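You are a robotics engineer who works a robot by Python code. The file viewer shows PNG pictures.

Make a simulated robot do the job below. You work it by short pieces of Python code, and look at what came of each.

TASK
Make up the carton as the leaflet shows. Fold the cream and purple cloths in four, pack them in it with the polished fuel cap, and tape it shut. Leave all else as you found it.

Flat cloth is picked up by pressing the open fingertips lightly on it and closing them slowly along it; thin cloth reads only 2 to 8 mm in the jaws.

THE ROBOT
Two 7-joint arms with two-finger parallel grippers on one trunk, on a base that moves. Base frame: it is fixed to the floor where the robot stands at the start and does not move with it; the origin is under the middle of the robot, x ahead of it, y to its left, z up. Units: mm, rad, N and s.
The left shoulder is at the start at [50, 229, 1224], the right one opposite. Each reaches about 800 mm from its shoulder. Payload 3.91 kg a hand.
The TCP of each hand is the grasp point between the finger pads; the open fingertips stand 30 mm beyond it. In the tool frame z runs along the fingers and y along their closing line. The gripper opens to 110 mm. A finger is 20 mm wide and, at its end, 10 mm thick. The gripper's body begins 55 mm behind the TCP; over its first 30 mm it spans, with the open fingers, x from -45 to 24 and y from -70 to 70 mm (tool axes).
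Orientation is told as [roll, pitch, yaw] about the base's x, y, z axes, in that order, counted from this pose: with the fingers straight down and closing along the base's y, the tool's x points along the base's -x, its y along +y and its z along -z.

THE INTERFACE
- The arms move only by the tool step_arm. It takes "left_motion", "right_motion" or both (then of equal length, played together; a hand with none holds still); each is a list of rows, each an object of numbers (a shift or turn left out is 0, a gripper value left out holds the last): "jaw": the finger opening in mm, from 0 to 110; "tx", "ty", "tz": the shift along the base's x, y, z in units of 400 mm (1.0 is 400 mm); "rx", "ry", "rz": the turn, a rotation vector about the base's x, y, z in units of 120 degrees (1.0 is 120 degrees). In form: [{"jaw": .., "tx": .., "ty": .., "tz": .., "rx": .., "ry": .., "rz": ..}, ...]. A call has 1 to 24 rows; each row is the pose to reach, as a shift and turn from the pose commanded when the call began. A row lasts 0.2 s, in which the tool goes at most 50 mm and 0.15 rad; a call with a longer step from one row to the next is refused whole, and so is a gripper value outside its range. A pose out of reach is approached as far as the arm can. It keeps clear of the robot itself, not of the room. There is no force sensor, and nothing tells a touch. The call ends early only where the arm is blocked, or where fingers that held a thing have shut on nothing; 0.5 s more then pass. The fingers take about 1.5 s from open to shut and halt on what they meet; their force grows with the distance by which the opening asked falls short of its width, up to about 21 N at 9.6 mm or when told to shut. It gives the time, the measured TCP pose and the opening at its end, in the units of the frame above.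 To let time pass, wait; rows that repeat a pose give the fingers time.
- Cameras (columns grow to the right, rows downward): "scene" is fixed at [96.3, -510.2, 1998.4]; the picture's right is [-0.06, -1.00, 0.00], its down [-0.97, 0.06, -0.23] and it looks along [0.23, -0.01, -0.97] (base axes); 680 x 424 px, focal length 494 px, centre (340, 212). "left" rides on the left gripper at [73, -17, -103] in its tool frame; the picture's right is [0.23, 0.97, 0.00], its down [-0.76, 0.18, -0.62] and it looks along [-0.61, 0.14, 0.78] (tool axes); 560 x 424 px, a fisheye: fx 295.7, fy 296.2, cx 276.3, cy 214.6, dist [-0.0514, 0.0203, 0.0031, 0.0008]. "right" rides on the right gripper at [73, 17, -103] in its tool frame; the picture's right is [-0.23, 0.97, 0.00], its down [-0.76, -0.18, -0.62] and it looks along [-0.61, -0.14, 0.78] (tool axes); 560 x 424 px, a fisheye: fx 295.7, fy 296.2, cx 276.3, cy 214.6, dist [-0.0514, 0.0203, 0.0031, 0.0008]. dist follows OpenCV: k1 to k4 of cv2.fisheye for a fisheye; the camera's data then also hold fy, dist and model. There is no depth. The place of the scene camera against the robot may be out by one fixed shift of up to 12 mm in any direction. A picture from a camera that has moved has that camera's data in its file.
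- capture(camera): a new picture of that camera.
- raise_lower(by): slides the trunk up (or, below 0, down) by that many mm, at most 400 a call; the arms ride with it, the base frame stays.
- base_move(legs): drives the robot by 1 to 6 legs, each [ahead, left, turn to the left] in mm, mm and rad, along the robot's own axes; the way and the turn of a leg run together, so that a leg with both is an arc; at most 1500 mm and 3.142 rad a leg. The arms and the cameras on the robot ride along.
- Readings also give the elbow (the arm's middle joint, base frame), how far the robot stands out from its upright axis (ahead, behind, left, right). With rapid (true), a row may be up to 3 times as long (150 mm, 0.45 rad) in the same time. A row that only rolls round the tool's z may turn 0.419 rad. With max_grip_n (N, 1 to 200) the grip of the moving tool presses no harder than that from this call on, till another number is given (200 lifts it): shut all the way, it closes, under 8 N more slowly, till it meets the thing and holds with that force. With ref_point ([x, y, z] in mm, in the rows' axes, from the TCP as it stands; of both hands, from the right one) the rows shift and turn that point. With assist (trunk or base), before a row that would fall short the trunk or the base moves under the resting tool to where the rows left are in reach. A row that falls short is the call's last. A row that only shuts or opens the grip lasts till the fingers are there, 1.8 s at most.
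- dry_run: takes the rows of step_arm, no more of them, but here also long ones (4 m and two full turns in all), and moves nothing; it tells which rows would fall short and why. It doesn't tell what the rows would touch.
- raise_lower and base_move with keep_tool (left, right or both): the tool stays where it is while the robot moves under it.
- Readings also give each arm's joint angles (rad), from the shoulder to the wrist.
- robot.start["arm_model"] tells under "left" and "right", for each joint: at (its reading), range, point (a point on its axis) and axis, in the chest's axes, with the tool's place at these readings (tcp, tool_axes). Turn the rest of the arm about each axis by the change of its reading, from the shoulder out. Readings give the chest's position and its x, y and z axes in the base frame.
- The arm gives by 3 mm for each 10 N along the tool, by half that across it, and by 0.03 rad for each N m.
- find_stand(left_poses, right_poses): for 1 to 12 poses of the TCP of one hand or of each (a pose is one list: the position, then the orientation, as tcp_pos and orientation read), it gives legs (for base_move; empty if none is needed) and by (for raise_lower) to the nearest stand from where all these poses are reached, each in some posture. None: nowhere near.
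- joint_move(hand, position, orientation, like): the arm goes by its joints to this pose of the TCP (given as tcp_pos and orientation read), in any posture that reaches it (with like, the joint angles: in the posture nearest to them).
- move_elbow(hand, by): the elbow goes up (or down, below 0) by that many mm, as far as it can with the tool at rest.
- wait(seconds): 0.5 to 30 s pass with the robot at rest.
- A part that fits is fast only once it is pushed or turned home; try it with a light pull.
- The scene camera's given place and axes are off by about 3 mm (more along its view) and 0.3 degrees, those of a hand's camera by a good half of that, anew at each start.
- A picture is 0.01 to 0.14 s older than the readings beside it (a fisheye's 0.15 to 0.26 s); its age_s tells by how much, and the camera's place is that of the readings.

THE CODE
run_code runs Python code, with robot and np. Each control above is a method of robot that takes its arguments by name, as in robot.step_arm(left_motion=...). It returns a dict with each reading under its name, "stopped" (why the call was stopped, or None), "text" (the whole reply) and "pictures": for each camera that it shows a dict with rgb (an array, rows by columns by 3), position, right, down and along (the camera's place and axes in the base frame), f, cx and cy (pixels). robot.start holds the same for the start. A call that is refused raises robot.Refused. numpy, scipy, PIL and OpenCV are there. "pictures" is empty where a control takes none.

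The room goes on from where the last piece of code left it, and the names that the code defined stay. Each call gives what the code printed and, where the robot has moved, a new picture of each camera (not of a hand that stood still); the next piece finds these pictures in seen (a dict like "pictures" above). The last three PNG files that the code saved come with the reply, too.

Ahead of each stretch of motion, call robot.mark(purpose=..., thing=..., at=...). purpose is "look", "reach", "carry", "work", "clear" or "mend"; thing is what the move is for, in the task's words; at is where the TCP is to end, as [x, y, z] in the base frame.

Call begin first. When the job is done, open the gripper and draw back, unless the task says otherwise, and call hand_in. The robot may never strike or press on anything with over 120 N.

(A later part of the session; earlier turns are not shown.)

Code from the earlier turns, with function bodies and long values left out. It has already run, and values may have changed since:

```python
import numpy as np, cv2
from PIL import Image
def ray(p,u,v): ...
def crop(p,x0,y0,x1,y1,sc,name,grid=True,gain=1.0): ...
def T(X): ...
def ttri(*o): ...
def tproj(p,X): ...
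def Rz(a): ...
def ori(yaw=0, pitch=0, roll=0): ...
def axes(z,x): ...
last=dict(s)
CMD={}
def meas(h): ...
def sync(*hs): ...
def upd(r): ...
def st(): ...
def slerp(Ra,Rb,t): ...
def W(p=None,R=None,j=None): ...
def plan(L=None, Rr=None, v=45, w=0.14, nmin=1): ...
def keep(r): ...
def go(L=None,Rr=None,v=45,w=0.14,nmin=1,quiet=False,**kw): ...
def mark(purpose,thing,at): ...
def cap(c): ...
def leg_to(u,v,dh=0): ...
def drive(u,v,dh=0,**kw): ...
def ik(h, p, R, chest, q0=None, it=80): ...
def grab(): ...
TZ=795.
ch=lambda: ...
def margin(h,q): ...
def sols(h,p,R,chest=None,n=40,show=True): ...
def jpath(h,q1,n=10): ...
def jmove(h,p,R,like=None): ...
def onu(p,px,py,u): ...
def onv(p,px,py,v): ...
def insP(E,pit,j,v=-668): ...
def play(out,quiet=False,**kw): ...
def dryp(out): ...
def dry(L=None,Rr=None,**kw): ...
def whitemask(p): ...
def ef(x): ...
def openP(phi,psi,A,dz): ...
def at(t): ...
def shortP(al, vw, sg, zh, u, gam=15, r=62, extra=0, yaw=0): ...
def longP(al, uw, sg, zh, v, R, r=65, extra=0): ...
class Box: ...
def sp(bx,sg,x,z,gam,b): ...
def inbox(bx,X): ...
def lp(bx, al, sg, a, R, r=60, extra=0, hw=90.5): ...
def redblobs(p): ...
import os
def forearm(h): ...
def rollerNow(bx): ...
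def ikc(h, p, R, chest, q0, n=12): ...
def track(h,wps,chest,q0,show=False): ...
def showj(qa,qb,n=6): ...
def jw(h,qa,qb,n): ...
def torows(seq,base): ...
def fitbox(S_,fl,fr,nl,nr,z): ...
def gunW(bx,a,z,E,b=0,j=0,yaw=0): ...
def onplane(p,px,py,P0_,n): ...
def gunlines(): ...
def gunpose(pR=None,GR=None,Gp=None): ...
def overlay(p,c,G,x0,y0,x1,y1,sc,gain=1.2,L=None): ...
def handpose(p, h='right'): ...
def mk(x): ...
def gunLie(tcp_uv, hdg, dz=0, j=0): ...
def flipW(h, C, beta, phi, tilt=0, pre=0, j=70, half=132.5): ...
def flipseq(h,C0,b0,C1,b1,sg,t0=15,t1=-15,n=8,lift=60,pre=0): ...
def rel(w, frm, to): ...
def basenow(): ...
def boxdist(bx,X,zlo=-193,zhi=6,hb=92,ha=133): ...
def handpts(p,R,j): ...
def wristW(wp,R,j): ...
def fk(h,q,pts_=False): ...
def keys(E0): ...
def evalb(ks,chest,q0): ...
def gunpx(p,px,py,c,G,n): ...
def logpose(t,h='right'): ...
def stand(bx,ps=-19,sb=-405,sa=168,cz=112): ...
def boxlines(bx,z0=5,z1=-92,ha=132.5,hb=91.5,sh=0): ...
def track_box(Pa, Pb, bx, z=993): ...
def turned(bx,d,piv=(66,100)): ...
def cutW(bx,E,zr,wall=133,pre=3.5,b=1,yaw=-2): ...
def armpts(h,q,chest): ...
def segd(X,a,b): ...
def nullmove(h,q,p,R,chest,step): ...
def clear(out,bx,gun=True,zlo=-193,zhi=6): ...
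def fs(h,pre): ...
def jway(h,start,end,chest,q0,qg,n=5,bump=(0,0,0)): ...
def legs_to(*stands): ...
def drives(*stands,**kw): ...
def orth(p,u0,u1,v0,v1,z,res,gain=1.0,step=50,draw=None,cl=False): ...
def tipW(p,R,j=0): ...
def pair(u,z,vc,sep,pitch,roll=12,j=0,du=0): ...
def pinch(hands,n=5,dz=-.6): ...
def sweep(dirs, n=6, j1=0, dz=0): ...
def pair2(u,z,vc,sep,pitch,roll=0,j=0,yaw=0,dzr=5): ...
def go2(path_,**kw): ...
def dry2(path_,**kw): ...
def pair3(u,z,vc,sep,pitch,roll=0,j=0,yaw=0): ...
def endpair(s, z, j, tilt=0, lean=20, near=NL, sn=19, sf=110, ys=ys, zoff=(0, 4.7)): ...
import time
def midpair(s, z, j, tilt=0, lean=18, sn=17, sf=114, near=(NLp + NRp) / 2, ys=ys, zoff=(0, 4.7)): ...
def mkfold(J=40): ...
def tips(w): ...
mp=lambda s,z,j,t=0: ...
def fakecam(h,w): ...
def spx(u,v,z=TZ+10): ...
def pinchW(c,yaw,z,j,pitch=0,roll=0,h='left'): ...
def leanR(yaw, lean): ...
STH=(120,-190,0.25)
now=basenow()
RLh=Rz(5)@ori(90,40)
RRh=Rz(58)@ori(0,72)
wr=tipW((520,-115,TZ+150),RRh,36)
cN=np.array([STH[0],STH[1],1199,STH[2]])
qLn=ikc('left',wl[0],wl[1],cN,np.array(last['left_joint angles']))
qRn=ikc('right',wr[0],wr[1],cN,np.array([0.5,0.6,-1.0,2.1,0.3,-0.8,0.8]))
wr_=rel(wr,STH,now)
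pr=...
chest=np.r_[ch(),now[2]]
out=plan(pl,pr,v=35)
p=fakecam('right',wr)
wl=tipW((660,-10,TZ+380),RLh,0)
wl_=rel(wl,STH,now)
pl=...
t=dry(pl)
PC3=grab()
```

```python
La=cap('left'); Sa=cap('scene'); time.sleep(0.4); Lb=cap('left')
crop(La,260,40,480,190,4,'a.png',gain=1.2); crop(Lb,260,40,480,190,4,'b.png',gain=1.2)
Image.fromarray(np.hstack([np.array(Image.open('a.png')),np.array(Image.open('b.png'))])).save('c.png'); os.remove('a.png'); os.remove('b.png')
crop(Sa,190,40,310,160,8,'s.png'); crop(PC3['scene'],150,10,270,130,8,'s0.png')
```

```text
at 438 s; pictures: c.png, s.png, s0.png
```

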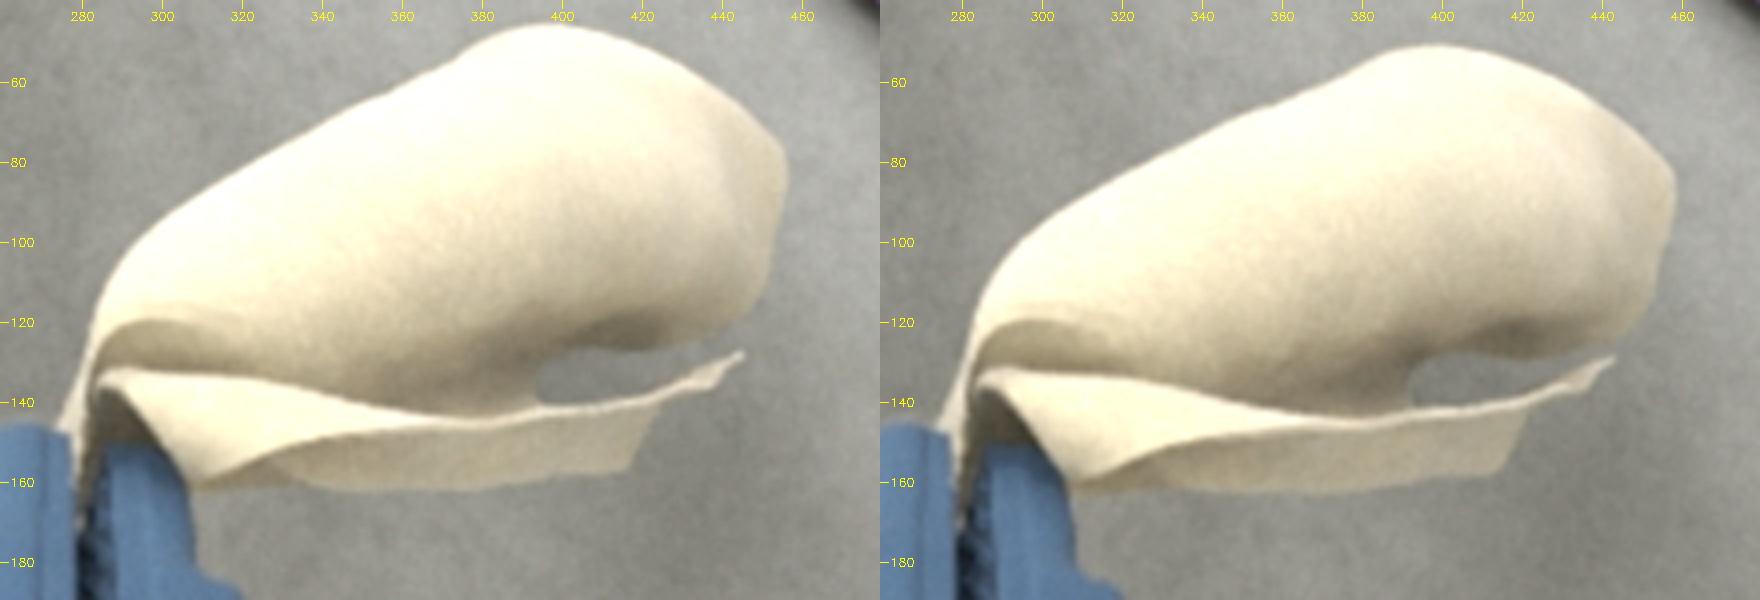

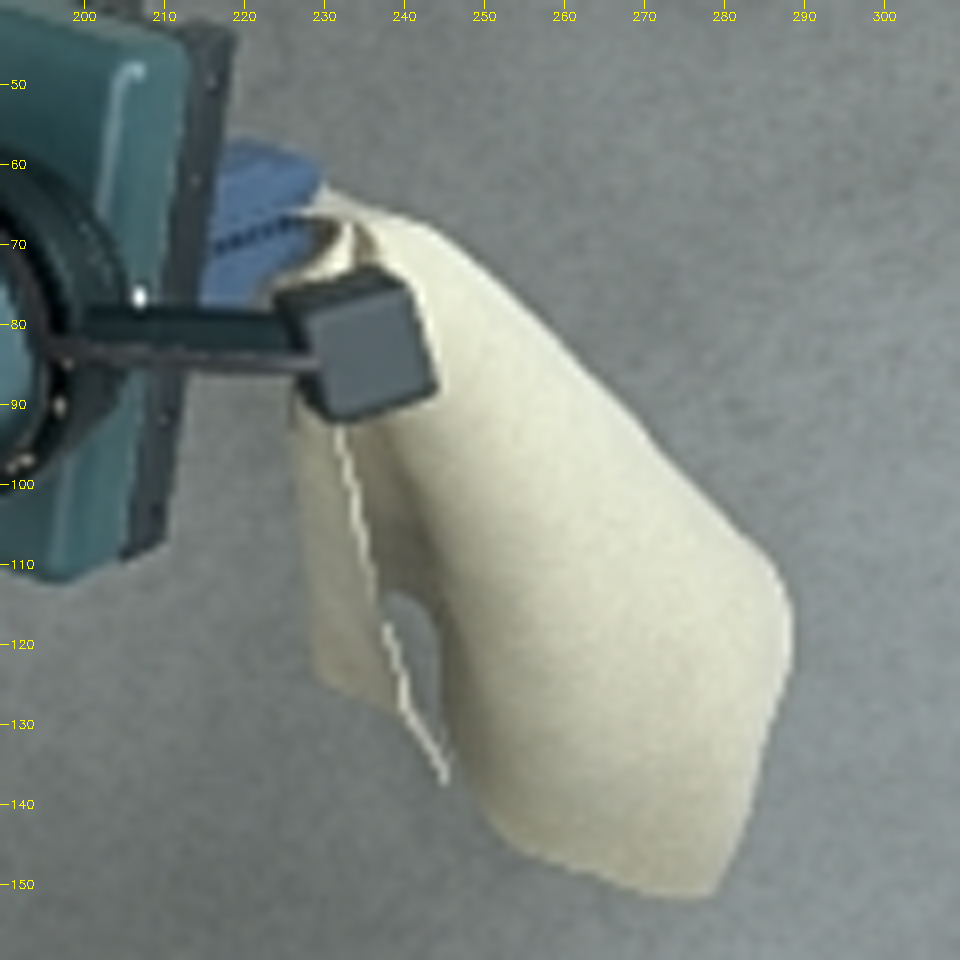

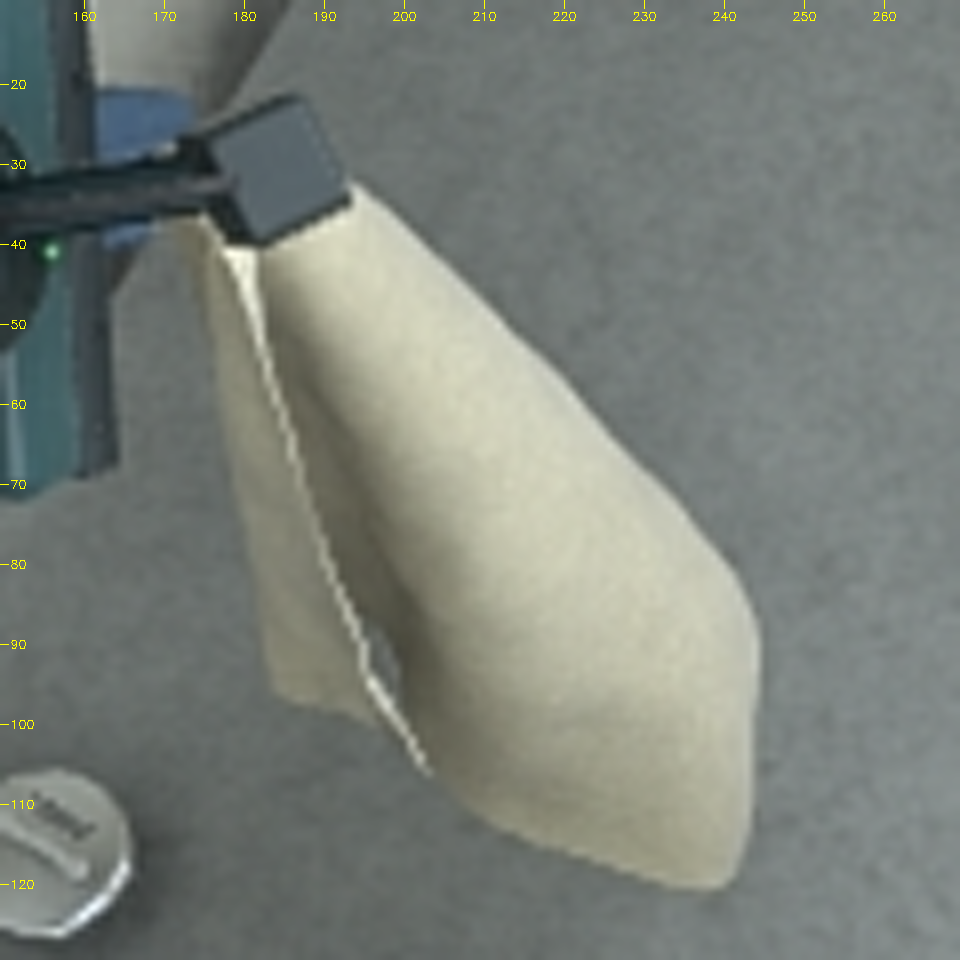

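```python
print('Bc',ttri((La,445,128),(Sa,245,137)),'F',ttri((La,416.5,157),(Sa,229,124)))
A_=meas('left')[0]+30*meas('left')[1][:,2]
for L_ in(220,240,260,280): 
    d=T(ray(La,445,128)); o=T(La['position']); ts=np.arange(100,500); X=o+ts[:,None]*d; i=np.argmin(np.abs(np.linalg.norm(X-A_,axis=1)-L_)); print(L_,X[i].round(),tproj(Sa,X[i]).round(1))
ims=[]
for i in range(6):
    q=cap('left'); ims.append(q['rgb'][40:190,340:480]); time.sleep(0.15)
Image.fromarray(cv2.resize(np.hstack(ims),None,fx=2,fy=2,interpolation=cv2.INTER_CUBIC)).save('c.png')
```

```text
Bc (array([609.964, -39.323, 973.693]), array([0.5, 0.5])) F (array([619.799,   3.801, 982.644]), array([0.7, 0.7]))
220 [610. -37. 963.] [244.9 138.3]
240 [611. -34. 942.] [245.5 140.9]
260 [612. -31. 921.] [246.2 143.3]
280 [613. -28. 900.] [246.8 145.6]
at 439 s; pictures: c.png
```

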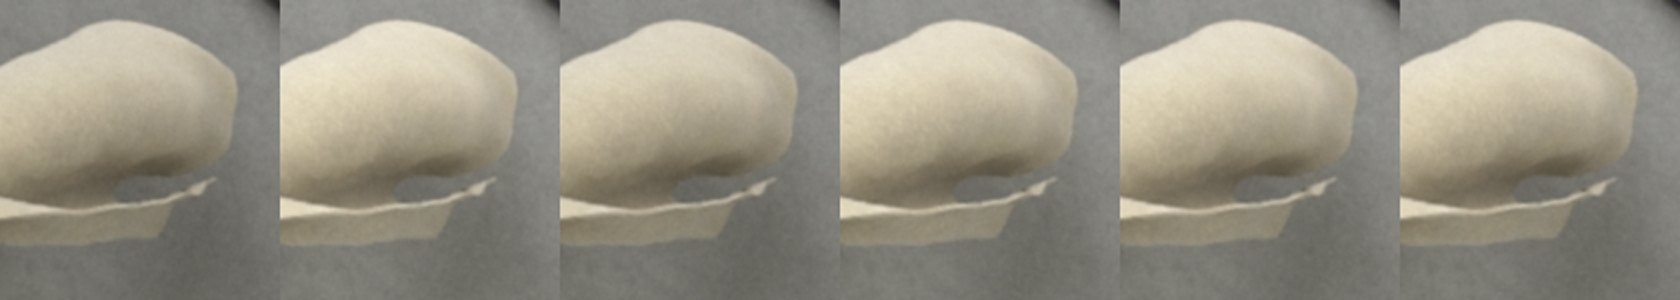

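```python
az=38; RRh=Rz(az)@ori(0,84); dz_=RRh[:,2]
Bc0=np.array([610,-38,965.])
wr=tipW(Bc0+[0,0,14]-dz_*95,RRh,36)
chest=np.r_[ch(),basenow()[2]]
pr=[W(CMD['right'][0]+(wr[0]-CMD['right'][0])*t+[0,0,12*np.sin(np.pi*t)],slerp(CMD['right'][1],wr[1],t),36) for t in(.33,.66,1)]
track('right',pr+[tipW(Bc0+[0,0,14]+dz_*20,RRh,36)],chest,np.array(last['right_joint angles']),True)
out=plan(None,pr); print(len(out['right']),[int(handpts(*b)[:,2].min()) for b in out['right']]); t=dryp(out)
mark('reach','cream cloth',wr[0])
if 'every row' in t: play(out)
```

```text
[ 1.21  0.4  -1.61  2.21  0.56 -1.53  1.86] 0.3 0.1 elb [ 523. -429. 1096.]
    [ 1.1   0.48 -1.7   2.34 -0.02 -1.56  1.71] 0.18 0.1 elb [ 508. -458. 1070.]
    [ 0.88  0.64 -1.72  2.31 -0.68 -1.31  1.56] 0.21 0.2 elb [ 467. -512. 1031.]
    [ 0.88  0.46 -1.51  1.92 -0.55 -1.04  1.54] 0.59 0.5 elb [ 477. -460. 1019.]
12 [889, 898, 907, 916, 924, 932, 939, 932, 924, 917, 911, 906]
every row is in reach
left p [ 642.3  -11.1 1198.1] err [-0.  -0.1 -0.3] rerr [0. 0. 0.] z [ 0.64  0.06 -0.77] x [ 0.09 -1.    0.  ] w 2.8 q [ 1.59  0.37 -1.13  1.7   1.   -1.68  2.57] elb [ 380.  210. 1213.]
right p [ 512.2 -115.   992. ] err [ 0.2 -0.5 -0.1] rerr [ 0.1 -0.3 -0. ] z [ 0.78  0.61 -0.1 ] x [-0.08 -0.06 -1.  ] w 36.1 q [ 1.21  0.55 -2.04  2.3  -0.61 -1.48  1.8 ] elb [ 513. -478. 1095.]
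base [ 128. -187.] 0.255 chest [ 126. -190. 1200.] out [570.0, 300.0, 390.0, 440.0] t 441.9 stopped None
at 442 s; pictures: scene, right
```

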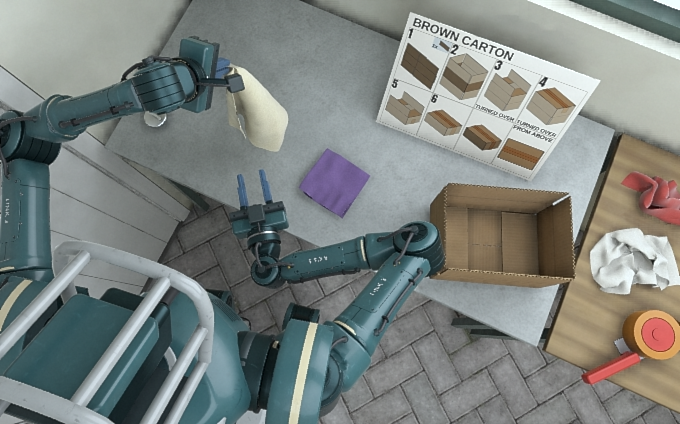

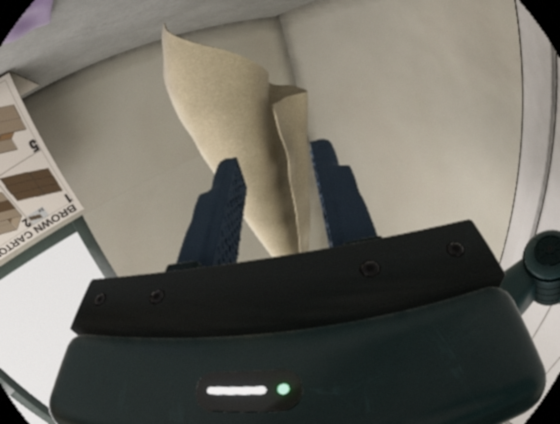

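```python
Ra=cap('right'); La=cap('left'); Sa=cap('scene')
crop(Ra,150,10,370,270,4,'a.png',gain=1.6); crop(La,340,80,480,180,8,'b.png',gain=1.1)
```

```text
at 442 s; pictures: a.png, b.png
```

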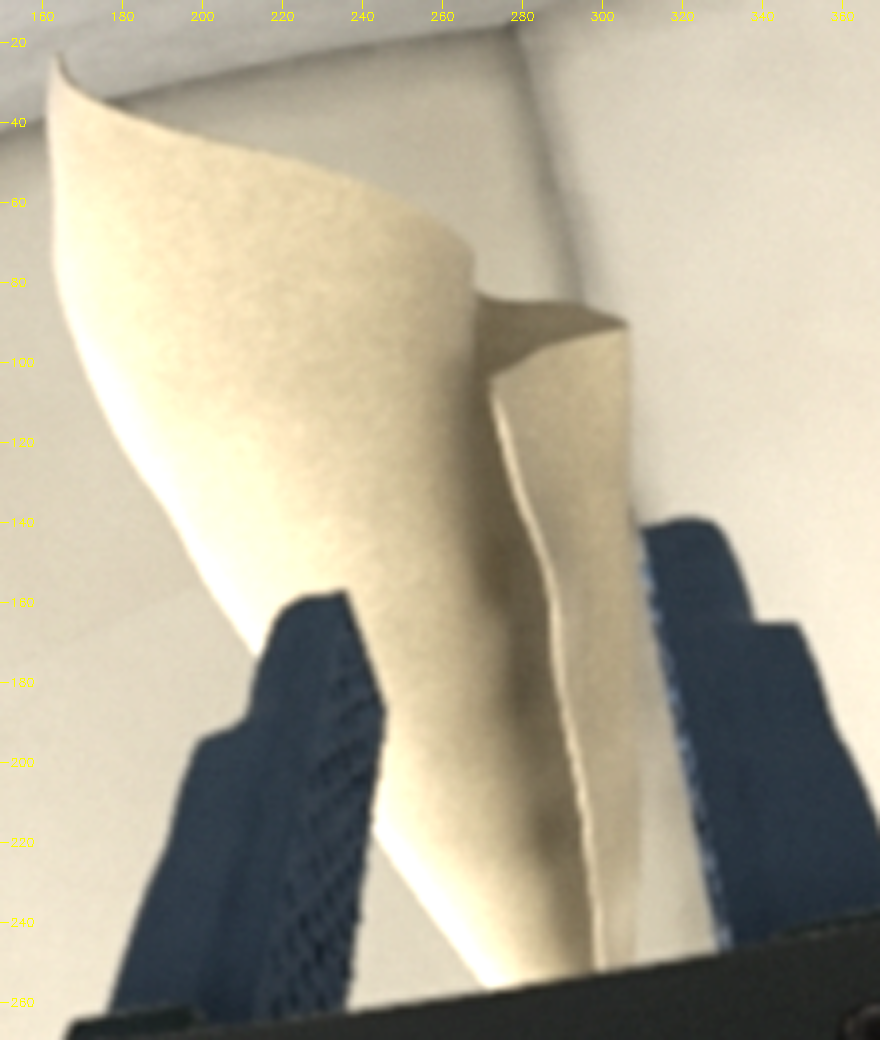

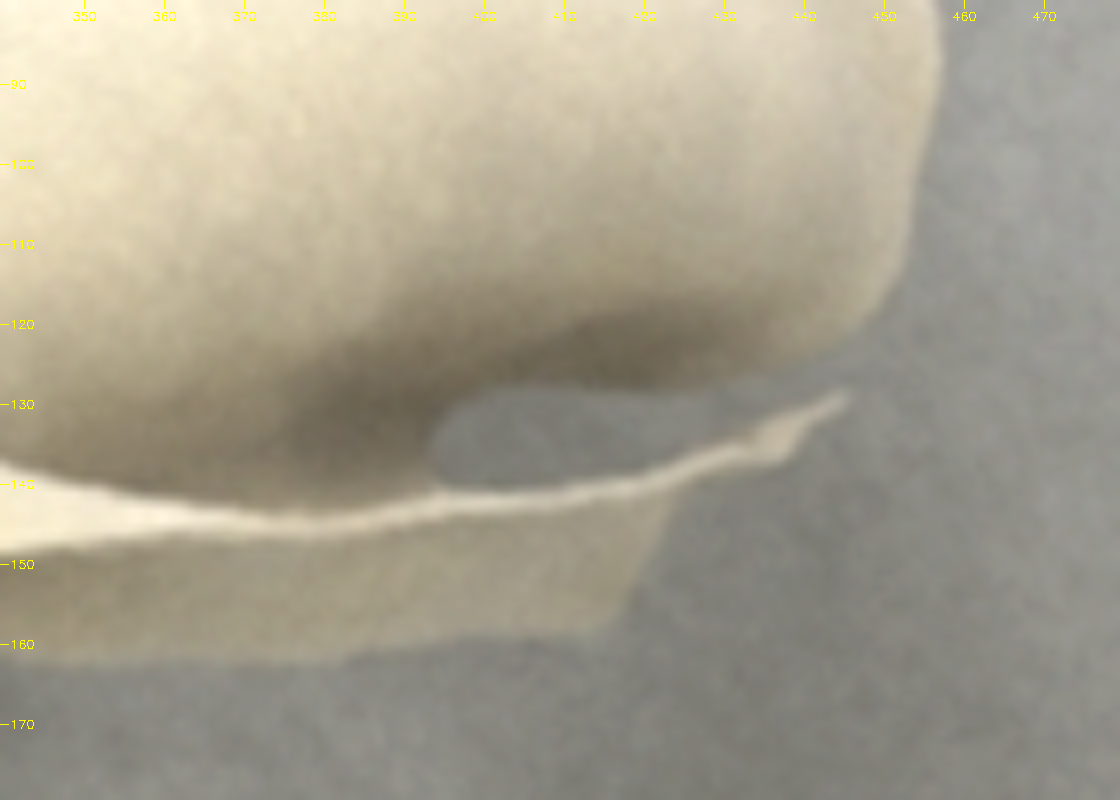

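```python
Bc1,e=ttri((La,445.5,128.5),(Ra,272,104)); print('Bc',Bc1,e)
Fo,e=ttri((La,415,159),(Ra,306,91)); print('fold',Fo,e)
print('mid',ttri((La,438,137),(Ra,282,98)))
def epi(pa,xa,ya,pb,poly):
    best=None
    pts_=np.vstack([np.linspace(poly[i],poly[i+1],30) for i in range(len(poly)-1)])
    for x,y in pts_:
        X,e=ttri((pa,xa,ya),(pb,x,y))
        if best is None or e[0]<best[1][0]: best=(X.round(1),e,(round(x),round(y)))
    return best
edgeL=np.array([(445.5,128.5),(432,135),(420,139.5),(400,142),(380,145),(350,143)],float)
for q in((277,125),(284,148),(288,170),(292,200),(298,235)): print(q,epi(Ra,*q,La,edgeL))
lobeL=np.array([(457,90),(453,112),(445,121),(425,129),(403,128),(393,136)],float)
for q in((200,44),(235,55),(258,65),(268,78)): print('lobe',q,epi(Ra,*q,La,lobeL))
print('A',A_)
```

```text
Bc [609.743 -39.927 973.65 ] [1.3 1.3]
fold [621.607   8.108 975.343] [1.8 1.8]
mid (array([612.277, -27.102, 972.292]), array([1.5, 1.5]))
(277, 125) (array([608.5, -41.9, 991.2]), array([0.4, 0.4]), (446, 128))
(284, 148) (array([ 610.6,  -39.6, 1013. ]), array([0., 0.]), (440, 131))
(288, 170) (array([ 611.3,  -40.3, 1033.8]), array([0., 0.]), (437, 133))
(292, 200) (array([ 610.7,  -43.8, 1062.5]), array([0., 0.]), (434, 134))
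(298, 235) (array([ 612.9,  -44.8, 1103.3]), array([0., 0.]), (423, 138))
lobe (200, 44) (array([622.3, -80.3, 910.8]), array([0.4, 0.4]), (457, 90))
lobe (235, 55) (array([614.6, -59.6, 927. ]), array([0.1, 0.1]), (454, 107))
lobe (258, 65) (array([615. , -41.8, 939.7]), array([0., 0.]), (446, 120))
lobe (268, 78) (array([623.4, -30.1, 953.5]), array([0., 0.]), (433, 126))
A [ 661.497   -9.232 1175.378]
at 442 s; pictures: none, as the robot has not moved
```

```python
az=58; RRh=Rz(az)@ori(0,86); dz_=RRh[:,2]; rr=Rz(az)@[0,-1,0]; JB=26
edge=np.array([609,-41,987.]); cB=edge-rr*(JB/2-6)
w_pre=tipW(cB-dz_*20,RRh,JB); w_in=tipW(cB+dz_*22,RRh,JB)
track('right',[w_pre,w_in],np.r_[ch(),basenow()[2]],np.array(last['right_joint angles']),True)
mark('reach','cream cloth',w_in[0])
go(None,[tipW(cB-dz_*45,RRh,JB),w_pre],v=35)
```

```text
[ 1.15  0.72 -1.8   2.05 -0.76 -0.71  1.92] 0.47 0.2 elb [ 496. -526. 1095.]
    [ 1.04  0.61 -1.63  1.91 -0.68 -0.61  1.79] 0.6 0.6 elb [ 494. -499. 1065.]
left p [ 642.3  -11.  1198.1] err [-0.1 -0.  -0.3] rerr [0. 0. 0.] z [ 0.64  0.06 -0.77] x [ 0.09 -1.    0.  ] w 2.8 q [ 1.59  0.37 -1.13  1.7   1.   -1.68  2.57] elb [ 380.  210. 1213.]
right p [576.3 -79.7 990.8] err [-0.3 -0.1  0.3] rerr [-0.  -0.2 -0. ] z [ 0.53  0.85 -0.07] x [-0.03 -0.06 -1.  ] w 26.0 q [ 1.38  0.65 -2.07  2.05 -0.78 -0.85  2.12] elb [ 519. -504. 1143.]
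base [ 128. -187.] 0.255 chest [ 126. -190. 1200.] out [570.0, 300.0, 390.0, 470.0] t 443.2 stopped None
at 443 s; pictures: scene, right
```

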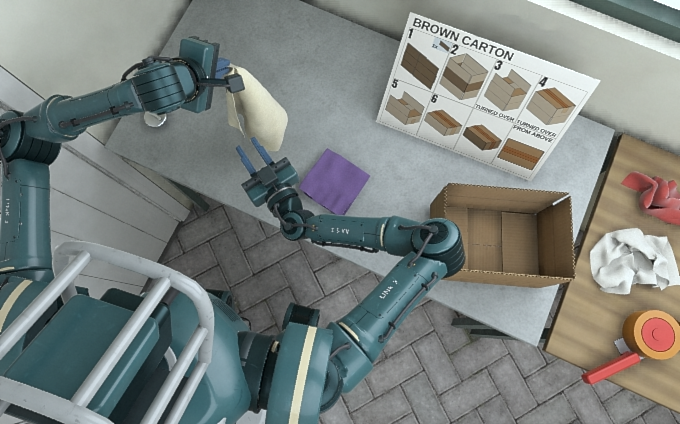

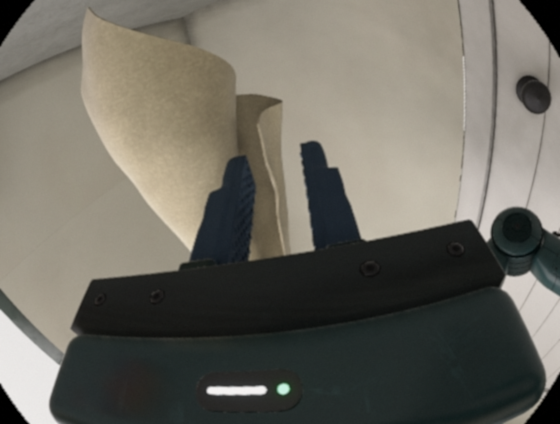

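```python
Rb=cap('right'); Lb=cap('left')
crop(Rb,200,60,350,260,5,'a.png',gain=1.7); crop(Lb,380,60,520,180,7,'b.png',gain=1.1)
Image.fromarray(np.hstack([np.array(Image.open('a.png'))[:840],np.array(Image.open('b.png'))])).save('c.png'); os.remove('a.png'); os.remove('b.png')
X,e=ttri((Ra,272,104),(Rb,257,121)); p,R=meas('right'); print(X,e,'tool',(R.T@(X-p)).round(1))
X,e=ttri((Ra,306,91),(Rb,282,99)); print(X,e,'tool',(R.T@(X-p)).round(1))
```

```text
[608.947 -40.976 970.525] [2.8 2.8] tool [16.9 -7.1 51.4]
[622.265   7.212 971.704] [3.3 3.3] tool [12.4  7.1 99.1]
at 444 s; pictures: c.png
```

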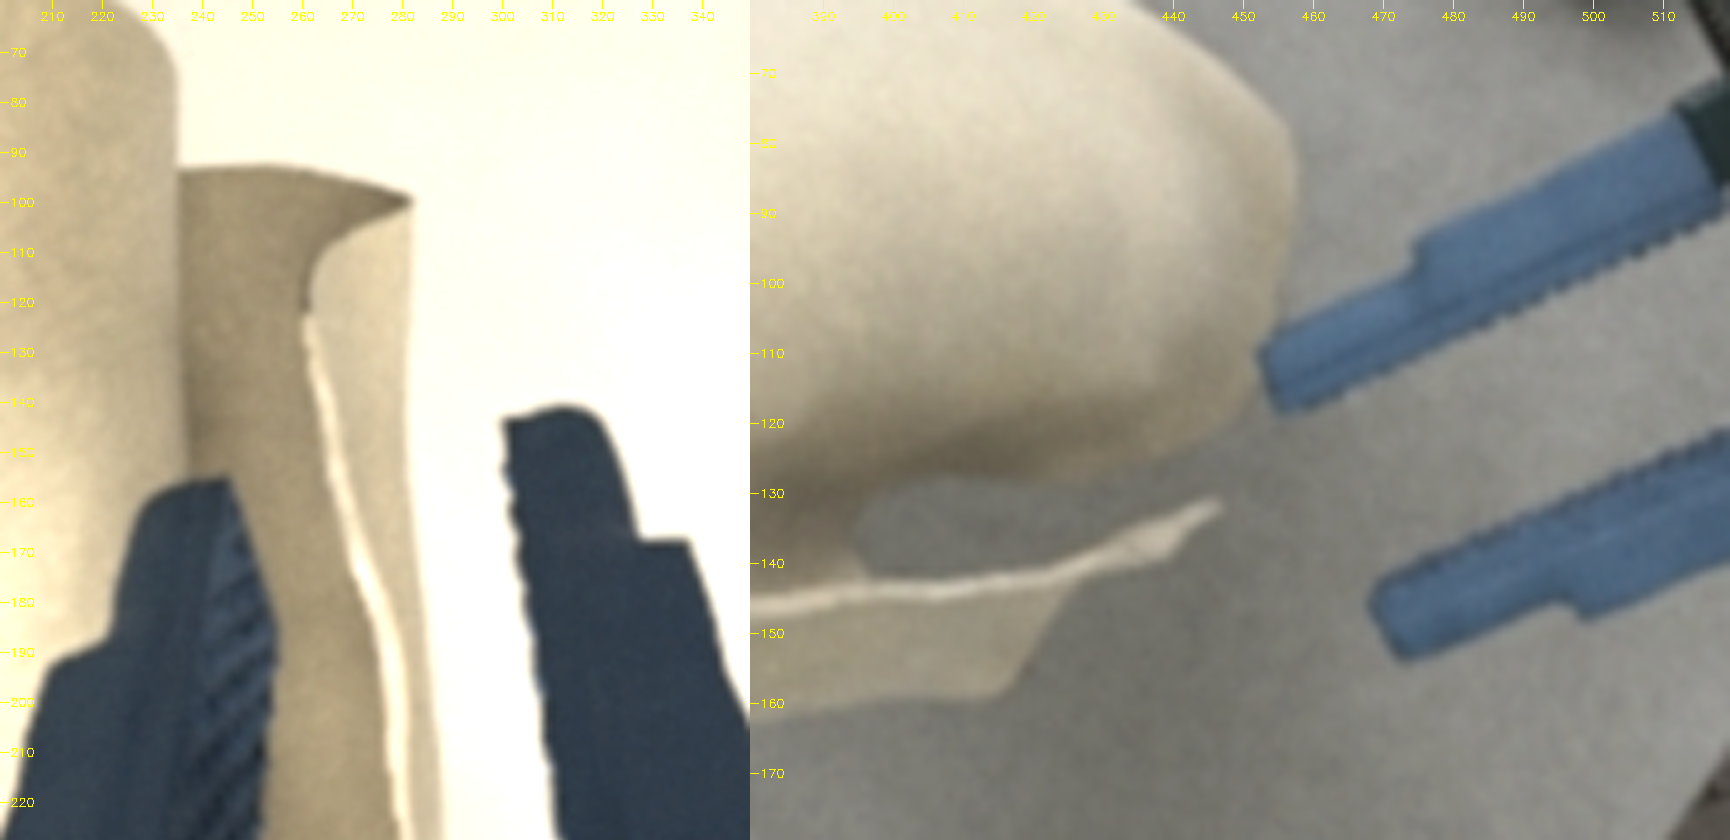

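```python
w_in=tipW(cB+dz_*22+RRh[:,1]*2.5+[0,0,-3],RRh,JB-3)
go(None,[w_in],v=22,quiet=True)
Rc2=cap('right'); Lc2=cap('left')
crop(Rc2,200,60,350,260,5,'a.png',gain=1.7); crop(Lc2,380,60,520,180,7,'b.png',gain=1.1)
Image.fromarray(np.hstack([np.array(Image.open('a.png'))[:840],np.array(Image.open('b.png'))])).save('c.png'); os.remove('a.png'); os.remove('b.png')
st()
```

```text
left p [ 642.3  -11.1 1198.2] err [-0.  -0.1 -0.2] rerr [0. 0. 0.] z [ 0.64  0.06 -0.77] x [ 0.09 -1.    0.  ] w 2.8 q [ 1.59  0.37 -1.13  1.7   1.   -1.68  2.57] elb [ 380.  210. 1213.]
right p [596.1 -42.9 985.2] err [-0.7 -0.2  0.6] rerr [-0.1 -0.1 -0.1] z [ 0.53  0.84 -0.07] x [-0.04 -0.06 -1.  ] w 23.0 q [ 1.38  0.53 -2.04  1.91 -0.74 -0.82  2.14] elb [ 528. -468. 1138.]
base [ 128. -187.] 0.255 chest [ 126. -190. 1200.] out [570.0, 300.0, 390.0, 440.0] t 444.8 stopped None
at 445 s; pictures: scene, right, c.png
```

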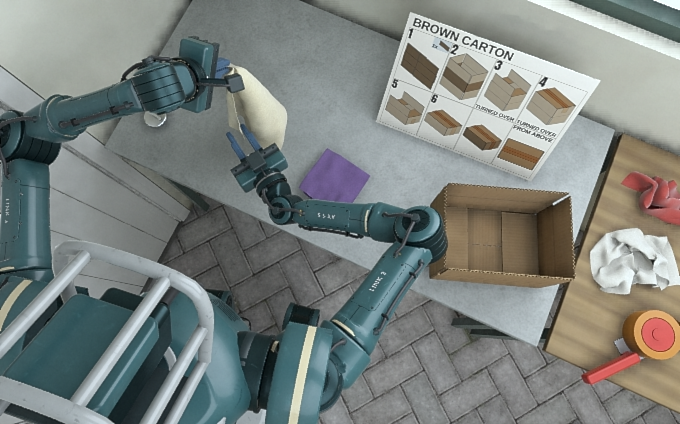

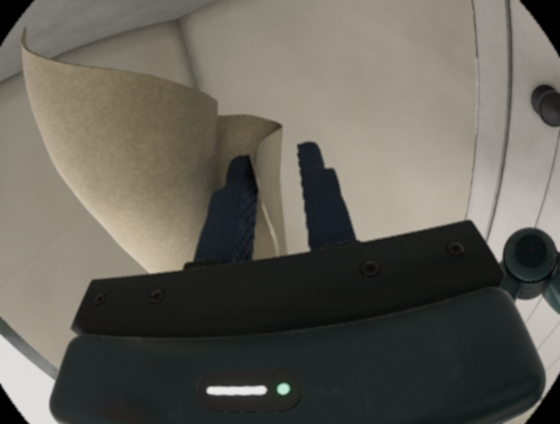

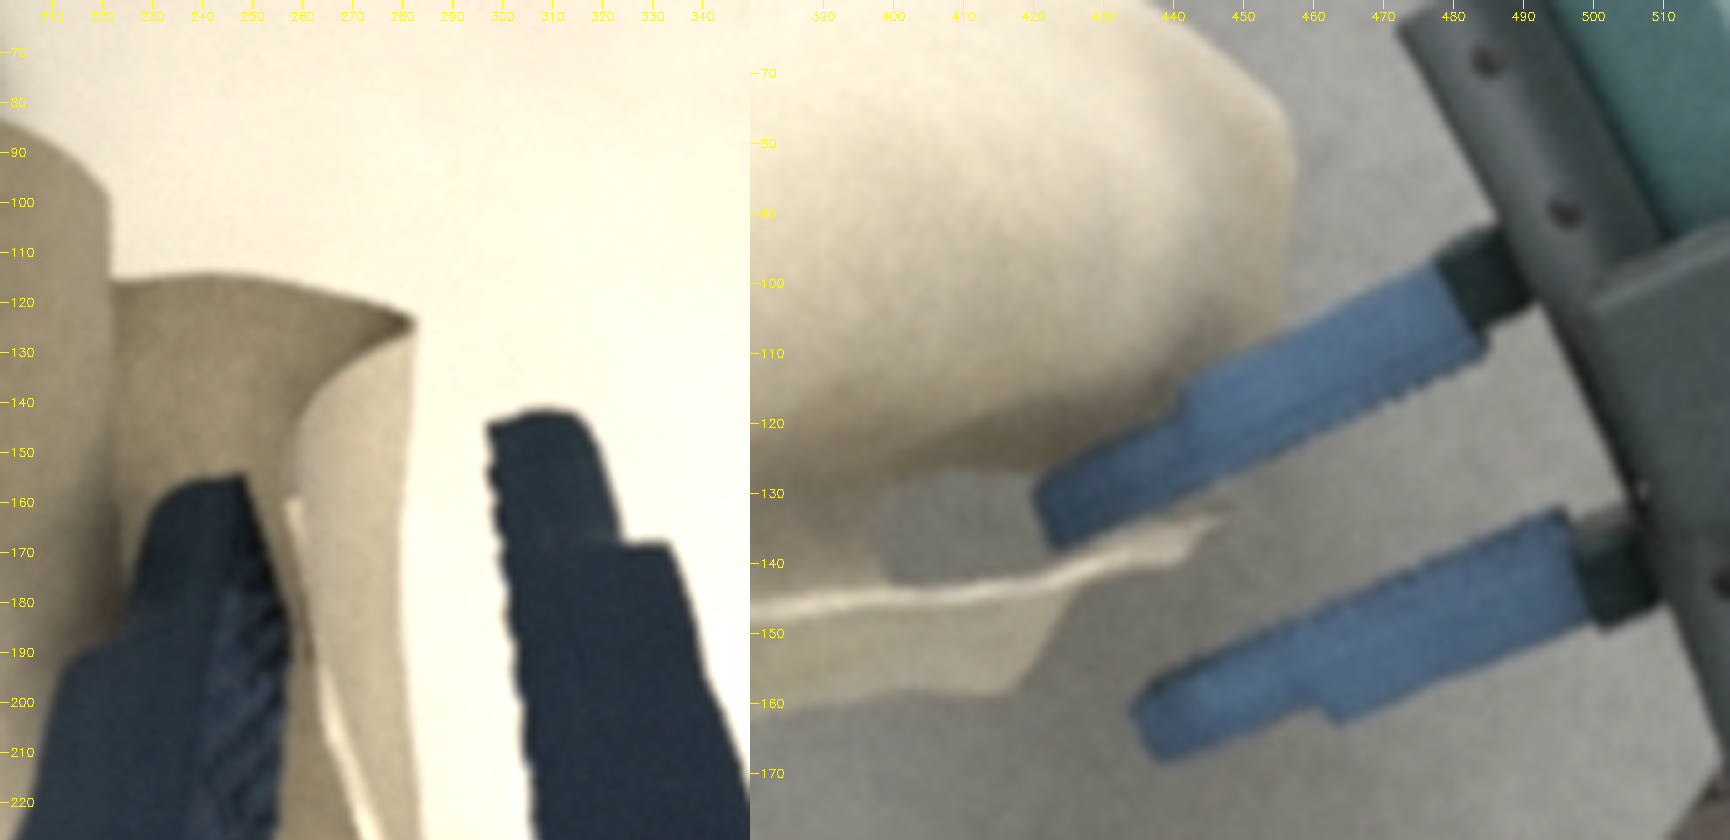

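```python
mark('work','cream cloth',w_in[0])
p,R=CMD['right']
play({'right':[(p-R[:,1]*3+R[:,2]*2,R,14),(p-R[:,1]*6+R[:,2]*3,R,0),(p-R[:,1]*6+R[:,2]*3,R,0)]})
Lc2=cap('left'); crop(Lc2,380,60,520,180,7,'b.png',gain=1.1)
```

```text
left p [ 642.3  -11.  1198.1] err [-0.1 -0.  -0.3] rerr [0. 0. 0.] z [ 0.64  0.06 -0.77] x [ 0.09 -1.    0.  ] w 2.8 q [ 1.59  0.37 -1.13  1.7   1.   -1.68  2.57] elb [ 380.  210. 1213.]
right p [603.5 -44.  984.2] err [ 0.1 -0.6 -0.1] rerr [-0.1 -0.2 -0.1] z [ 0.53  0.85 -0.07] x [-0.03 -0.06 -1.  ] w 2.0 q [ 1.38  0.53 -2.03  1.89 -0.76 -0.8   2.16] elb [ 528. -469. 1138.]
base [ 128. -187.] 0.255 chest [ 126. -190. 1200.] out [570.0, 300.0, 390.0, 440.0] t 446.3 stopped None
at 447 s; pictures: scene, right, b.png
```

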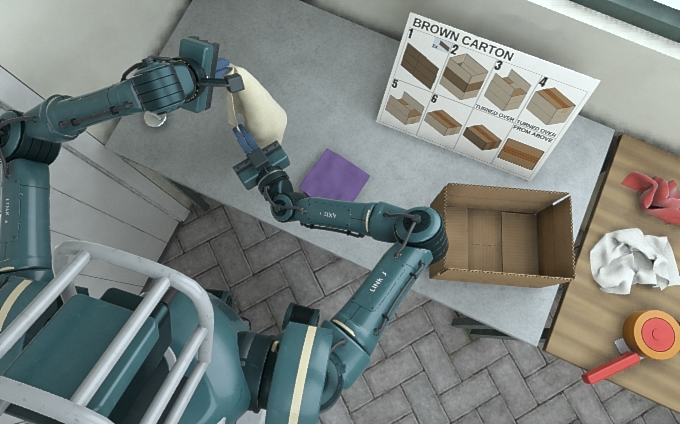

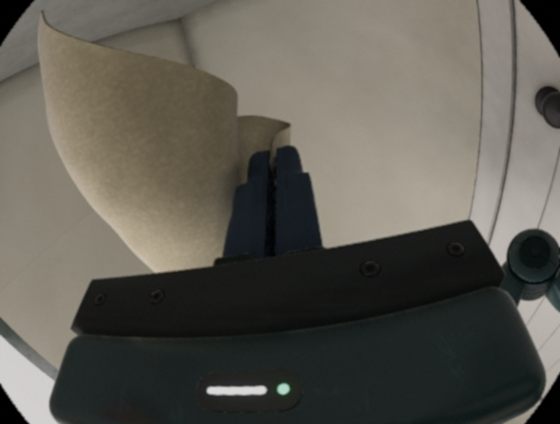

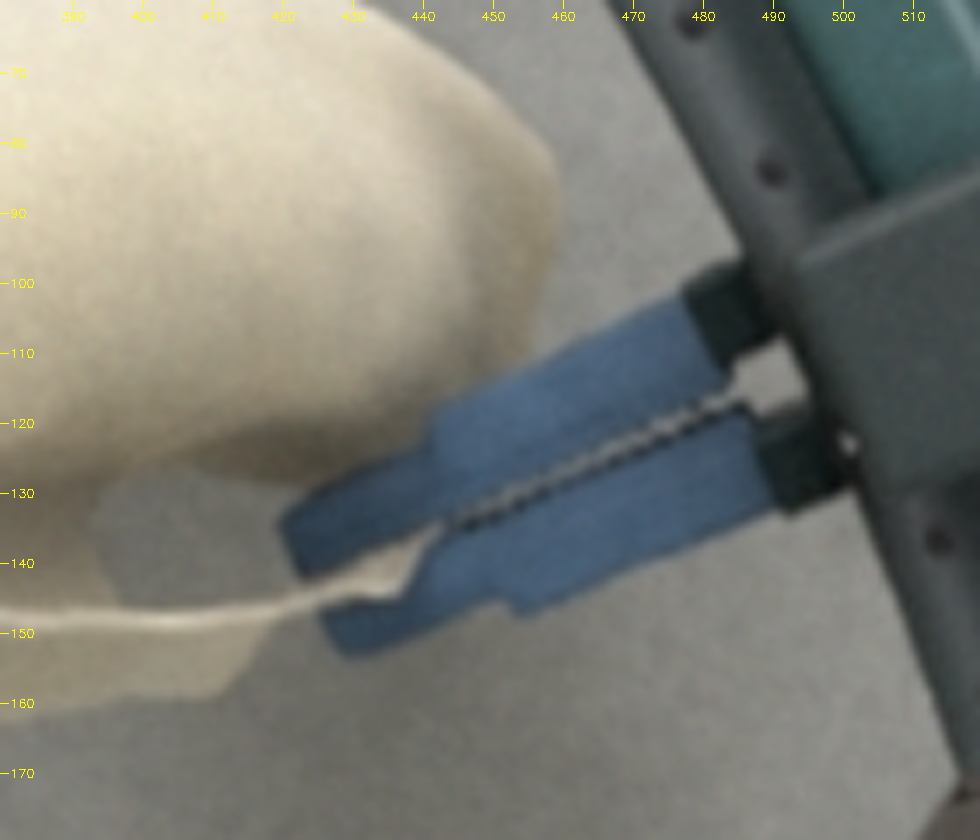

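```python
V0=-15
def cpair(u,z,sep,pitch=0,roll=8,yl=84,yr=90,j=0,v0=None,dzr=4.7,du=0):
    v0=V0 if v0 is None else v0
    return tipW((u+du,v0+sep/2,TZ+z),ori(yl,pitch,-roll),j),tipW((u-du,v0-sep/2,TZ+z+dzr),ori(yr,pitch,roll),j)
hold=cpair(560,265,194,15)
tL0=CMD['left'][0]+30*CMD['left'][1][:,2]; tR0=CMD['right'][0]+30*CMD['right'][1][:,2]
tL1=hold[0][0]+30*hold[0][1][:,2]; tR1=hold[1][0]+30*hold[1][1][:,2]
d0=tR0-tL0; d1=tR1-tL1; print(np.linalg.norm(d0),np.linalg.norm(d1))
path=[]
for t in np.linspace(0,1,6)[1:]:
    d=(1-t)*d0/np.linalg.norm(d0)+t*d1/np.linalg.norm(d1); d*=(np.linalg.norm(d0)*(1-t)+np.linalg.norm(d1)*t-10*np.sin(np.pi*t))/np.linalg.norm(d)
    tl=tL0+(tL1-tL0)*[t,t,t**1.3]
    path.append((tipW(tl,slerp(CMD['left'][1],hold[0][1],t),0),tipW(tl+d,slerp(CMD['right'][1],hold[1][1],t),0)))
rest=[cpair(455,250,194,15),cpair(455,45,194,5),cpair(600,35,194,-10),cpair(720,35,194,-15),cpair(620,80,194,15),cpair(520,10,194,35)]
chest=np.r_[ch(),basenow()[2]]
for a,b in path+rest: print((a[0]+30*a[1][:,2]).round(),(b[0]+30*b[1][:,2]).round(),np.linalg.norm(handpts(*a)[:,None]-handpts(*b)[None],axis=-1).min().round())
track('left',[p[0] for p in path+rest],chest,np.array(last['left_joint angles']),True); track('right',[p[1] for p in path+rest],chest,np.array(last['right_joint angles']),True)
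print('E',ttri((Ra,164,23),(Rb,88,8)))
```

```text
197.88306611821668 194.05692463810718
[ 641.    9. 1161.] [602. -45. 982.] 137.0
[ 621.   27. 1140.] [588. -82. 993.] 127.0
[ 601.   46. 1116.] [ 579. -112. 1020.] 99.0
[ 580.   64. 1089.] [ 571. -121. 1049.] 79.0
[ 560.   82. 1060.] [ 560. -112. 1065.] 58.0
[ 455.   82. 1045.] [ 455. -112. 1050.] 58.0
[455.  82. 840.] [ 455. -112.  845.] 58.0
[600.  82. 830.] [ 600. -112.  835.] 56.0
[720.  82. 830.] [ 720. -112.  835.] 55.0
[620.  82. 875.] [ 620. -112.  880.] 58.0
[520.  82. 805.] [ 520. -112.  810.] 56.0
    [ 1.7   0.49 -1.28  1.74  1.23 -1.57  2.58] 0.43 0.4 elb [ 354.  240. 1242.]
    [ 1.74  0.59 -1.36  1.78  1.36 -1.5   2.52] 0.48 0.3 elb [ 333.  262. 1249.]
    [ 1.74  0.68 -1.42  1.81  1.46 -1.46  2.45] 0.55 0.1 elb [ 314.  280. 1247.]
    [ 1.73  0.75 -1.46  1.84  1.54 -1.43  2.37] 0.57 0.0 elb [ 296.  295. 1239.]
    [ 1.69  0.82 -1.5   1.85  1.61 -1.42  2.27] 0.59 0.0 elb [ 279.  307. 1229.]
    [ 1.68  1.08 -1.48  2.27  1.6  -1.41  2.43] 0.25 0.0 elb [ 207.  341. 1220.]
    [ 1.21  0.95 -1.63  2.03  1.24 -1.19  2.33] 0.49 0.2 elb [ 233.  323. 1130.]
    [ 1.29  0.39 -1.59  1.04  1.6  -1.44  1.84] 0.57 0.0 elb [ 364.  212. 1118.]
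    [ 1.33 -0.12 -1.52  0.06  1.6  -1.55  1.37] 0.03 62.4 elb [ 411.  110. 1125.]
    [ 1.34 -0.07 -1.3   0.06  1.46 -1.34  1.3 ] 0.03 106.2 elb [ 418.   82. 1135.]
    [ 1.01  0.08 -0.86  0.06  1.46 -0.91  0.8 ] 0.03 212.5 elb [ 375.  121. 1047.]
    [ 1.43  0.66 -1.94  2.06 -0.24 -0.64  1.6 ] 0.46 0.0 elb [ 521. -506. 1158.]
    [ 1.63  0.74 -1.96  2.17  0.38 -0.65  1.1 ] 0.34 0.6 elb [ 515. -527. 1208.]
    [ 1.82  0.75 -1.91  2.2   1.   -0.81  0.62] 0.31 0.5 elb [ 509. -531. 1252.]
    [ 1.88  0.64 -1.76  2.1   1.39 -1.11  0.33] 0.41 0.0 elb [ 516. -500. 1276.]
    [ 1.93  0.44 -1.72  1.93  1.6  -1.38  0.19] 0.59 0.3 elb [ 524. -441. 1299.]
    [ 1.97  0.34 -1.69  2.2   1.59 -1.38  0.57] 0.31 0.0 elb [ 521. -411. 1314.]
    [ 1.42  0.35 -1.9   2.03  1.11 -1.21  0.48] 0.48 0.2 elb [ 538. -412. 1148.]
    [ 1.33  0.36 -1.7   1.34  1.62 -1.24 -0.37] 0.76 0.5 elb [ 534. -413. 1128.]
    [ 1.31 -0.07 -1.5   0.22  1.68 -1.48 -1.08] 0.18 19.3 elb [ 496. -254. 1125.]
    [ 1.38  0.43 -1.68  1.7   1.1  -1.27  0.05] 0.74 0.1 elb [ 535. -436. 1143.]
    [ 1.12  0.3  -1.88  1.96  0.39 -1.55  0.59] 0.45 0.3 elb [ 511. -404. 1063.]
E (array([ 622.266, -104.952,  885.126]), array([2.8, 2.8]))
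at 447 s; pictures: none, as the robot has not moved
```

```python
V0=-30
hold=cpair(600,262,196,15)
tL1=hold[0][0]+30*hold[0][1][:,2]; tR1=hold[1][0]+30*hold[1][1][:,2]; d1=tR1-tL1
path=[]
for t in np.linspace(0,1,6)[1:]:
    d=(1-t)*d0/np.linalg.norm(d0)+t*d1/np.linalg.norm(d1); d*=(np.linalg.norm(d0)*(1-t)+np.linalg.norm(d1)*t-8*np.sin(np.pi*t))/np.linalg.norm(d)
    tl=tL0+(tL1-tL0)*[t,t,t**1.3]
    path.append((tipW(tl,slerp(CMD['left'][1],hold[0][1],t),0),tipW(tl+d,slerp(CMD['right'][1],hold[1][1],t),0)))
mark('work','cream cloth',hold[1][0])
t=dry2(path)
if 'every row' in t: go2(path,v=35)
```

```text
every row is in reach
left p [ 592.4   71.4 1085.6] err [ 0.2 -0.6 -0.1] rerr [-0.2  0.1 -0.1] z [ 0.26 -0.14 -0.96] x [-0.1  -0.99  0.11] w 2.8 q [ 1.35  0.62 -1.06  1.69  1.36 -1.68  2.2 ] elb [ 325.  269. 1153.]
right p [ 592.3 -132.3 1090.2] err [ 0.1 -0.3 -0.2] rerr [0.  0.1 0. ] z [ 0.26  0.13 -0.96] x [ 0.   -0.99 -0.14] w 2.0 q [ 2.35  0.3  -2.27  1.84  1.98 -0.9  -0.05] elb [ 467. -418. 1403.]
base [ 128. -187.] 0.255 chest [ 126. -190. 1201.] out [560.0, 300.0, 470.0, 370.0] t 449.6 stopped None
at 450 s; pictures: scene, right, left
```

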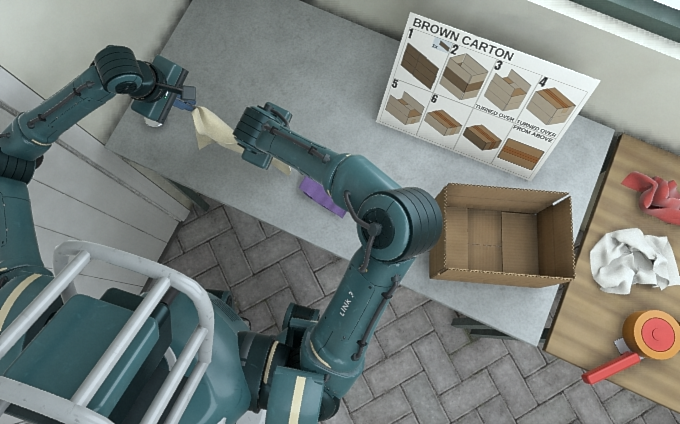

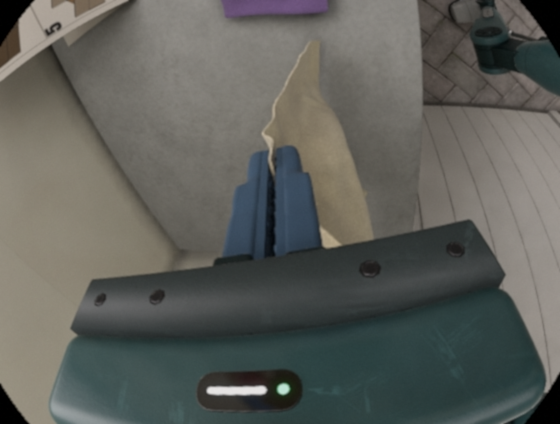

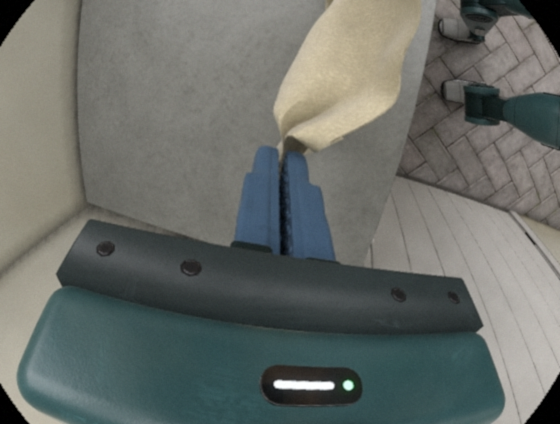

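```python
time.sleep(1.0)
Ra=cap('right'); La=cap('left'); Sa=cap('scene')
crop(La,240,0,460,200,4,'a.png',gain=1.2); crop(Ra,220,20,420,260,4,'b.png',gain=1.3)
Image.fromarray(np.hstack([np.array(Image.open('a.png')),np.array(Image.open('b.png'))[:800]])).save('c.png'); os.remove('a.png'); os.remove('b.png')
crop(Sa,160,70,320,200,8,'s.png')
```

```text
at 452 s; pictures: c.png, s.png
```

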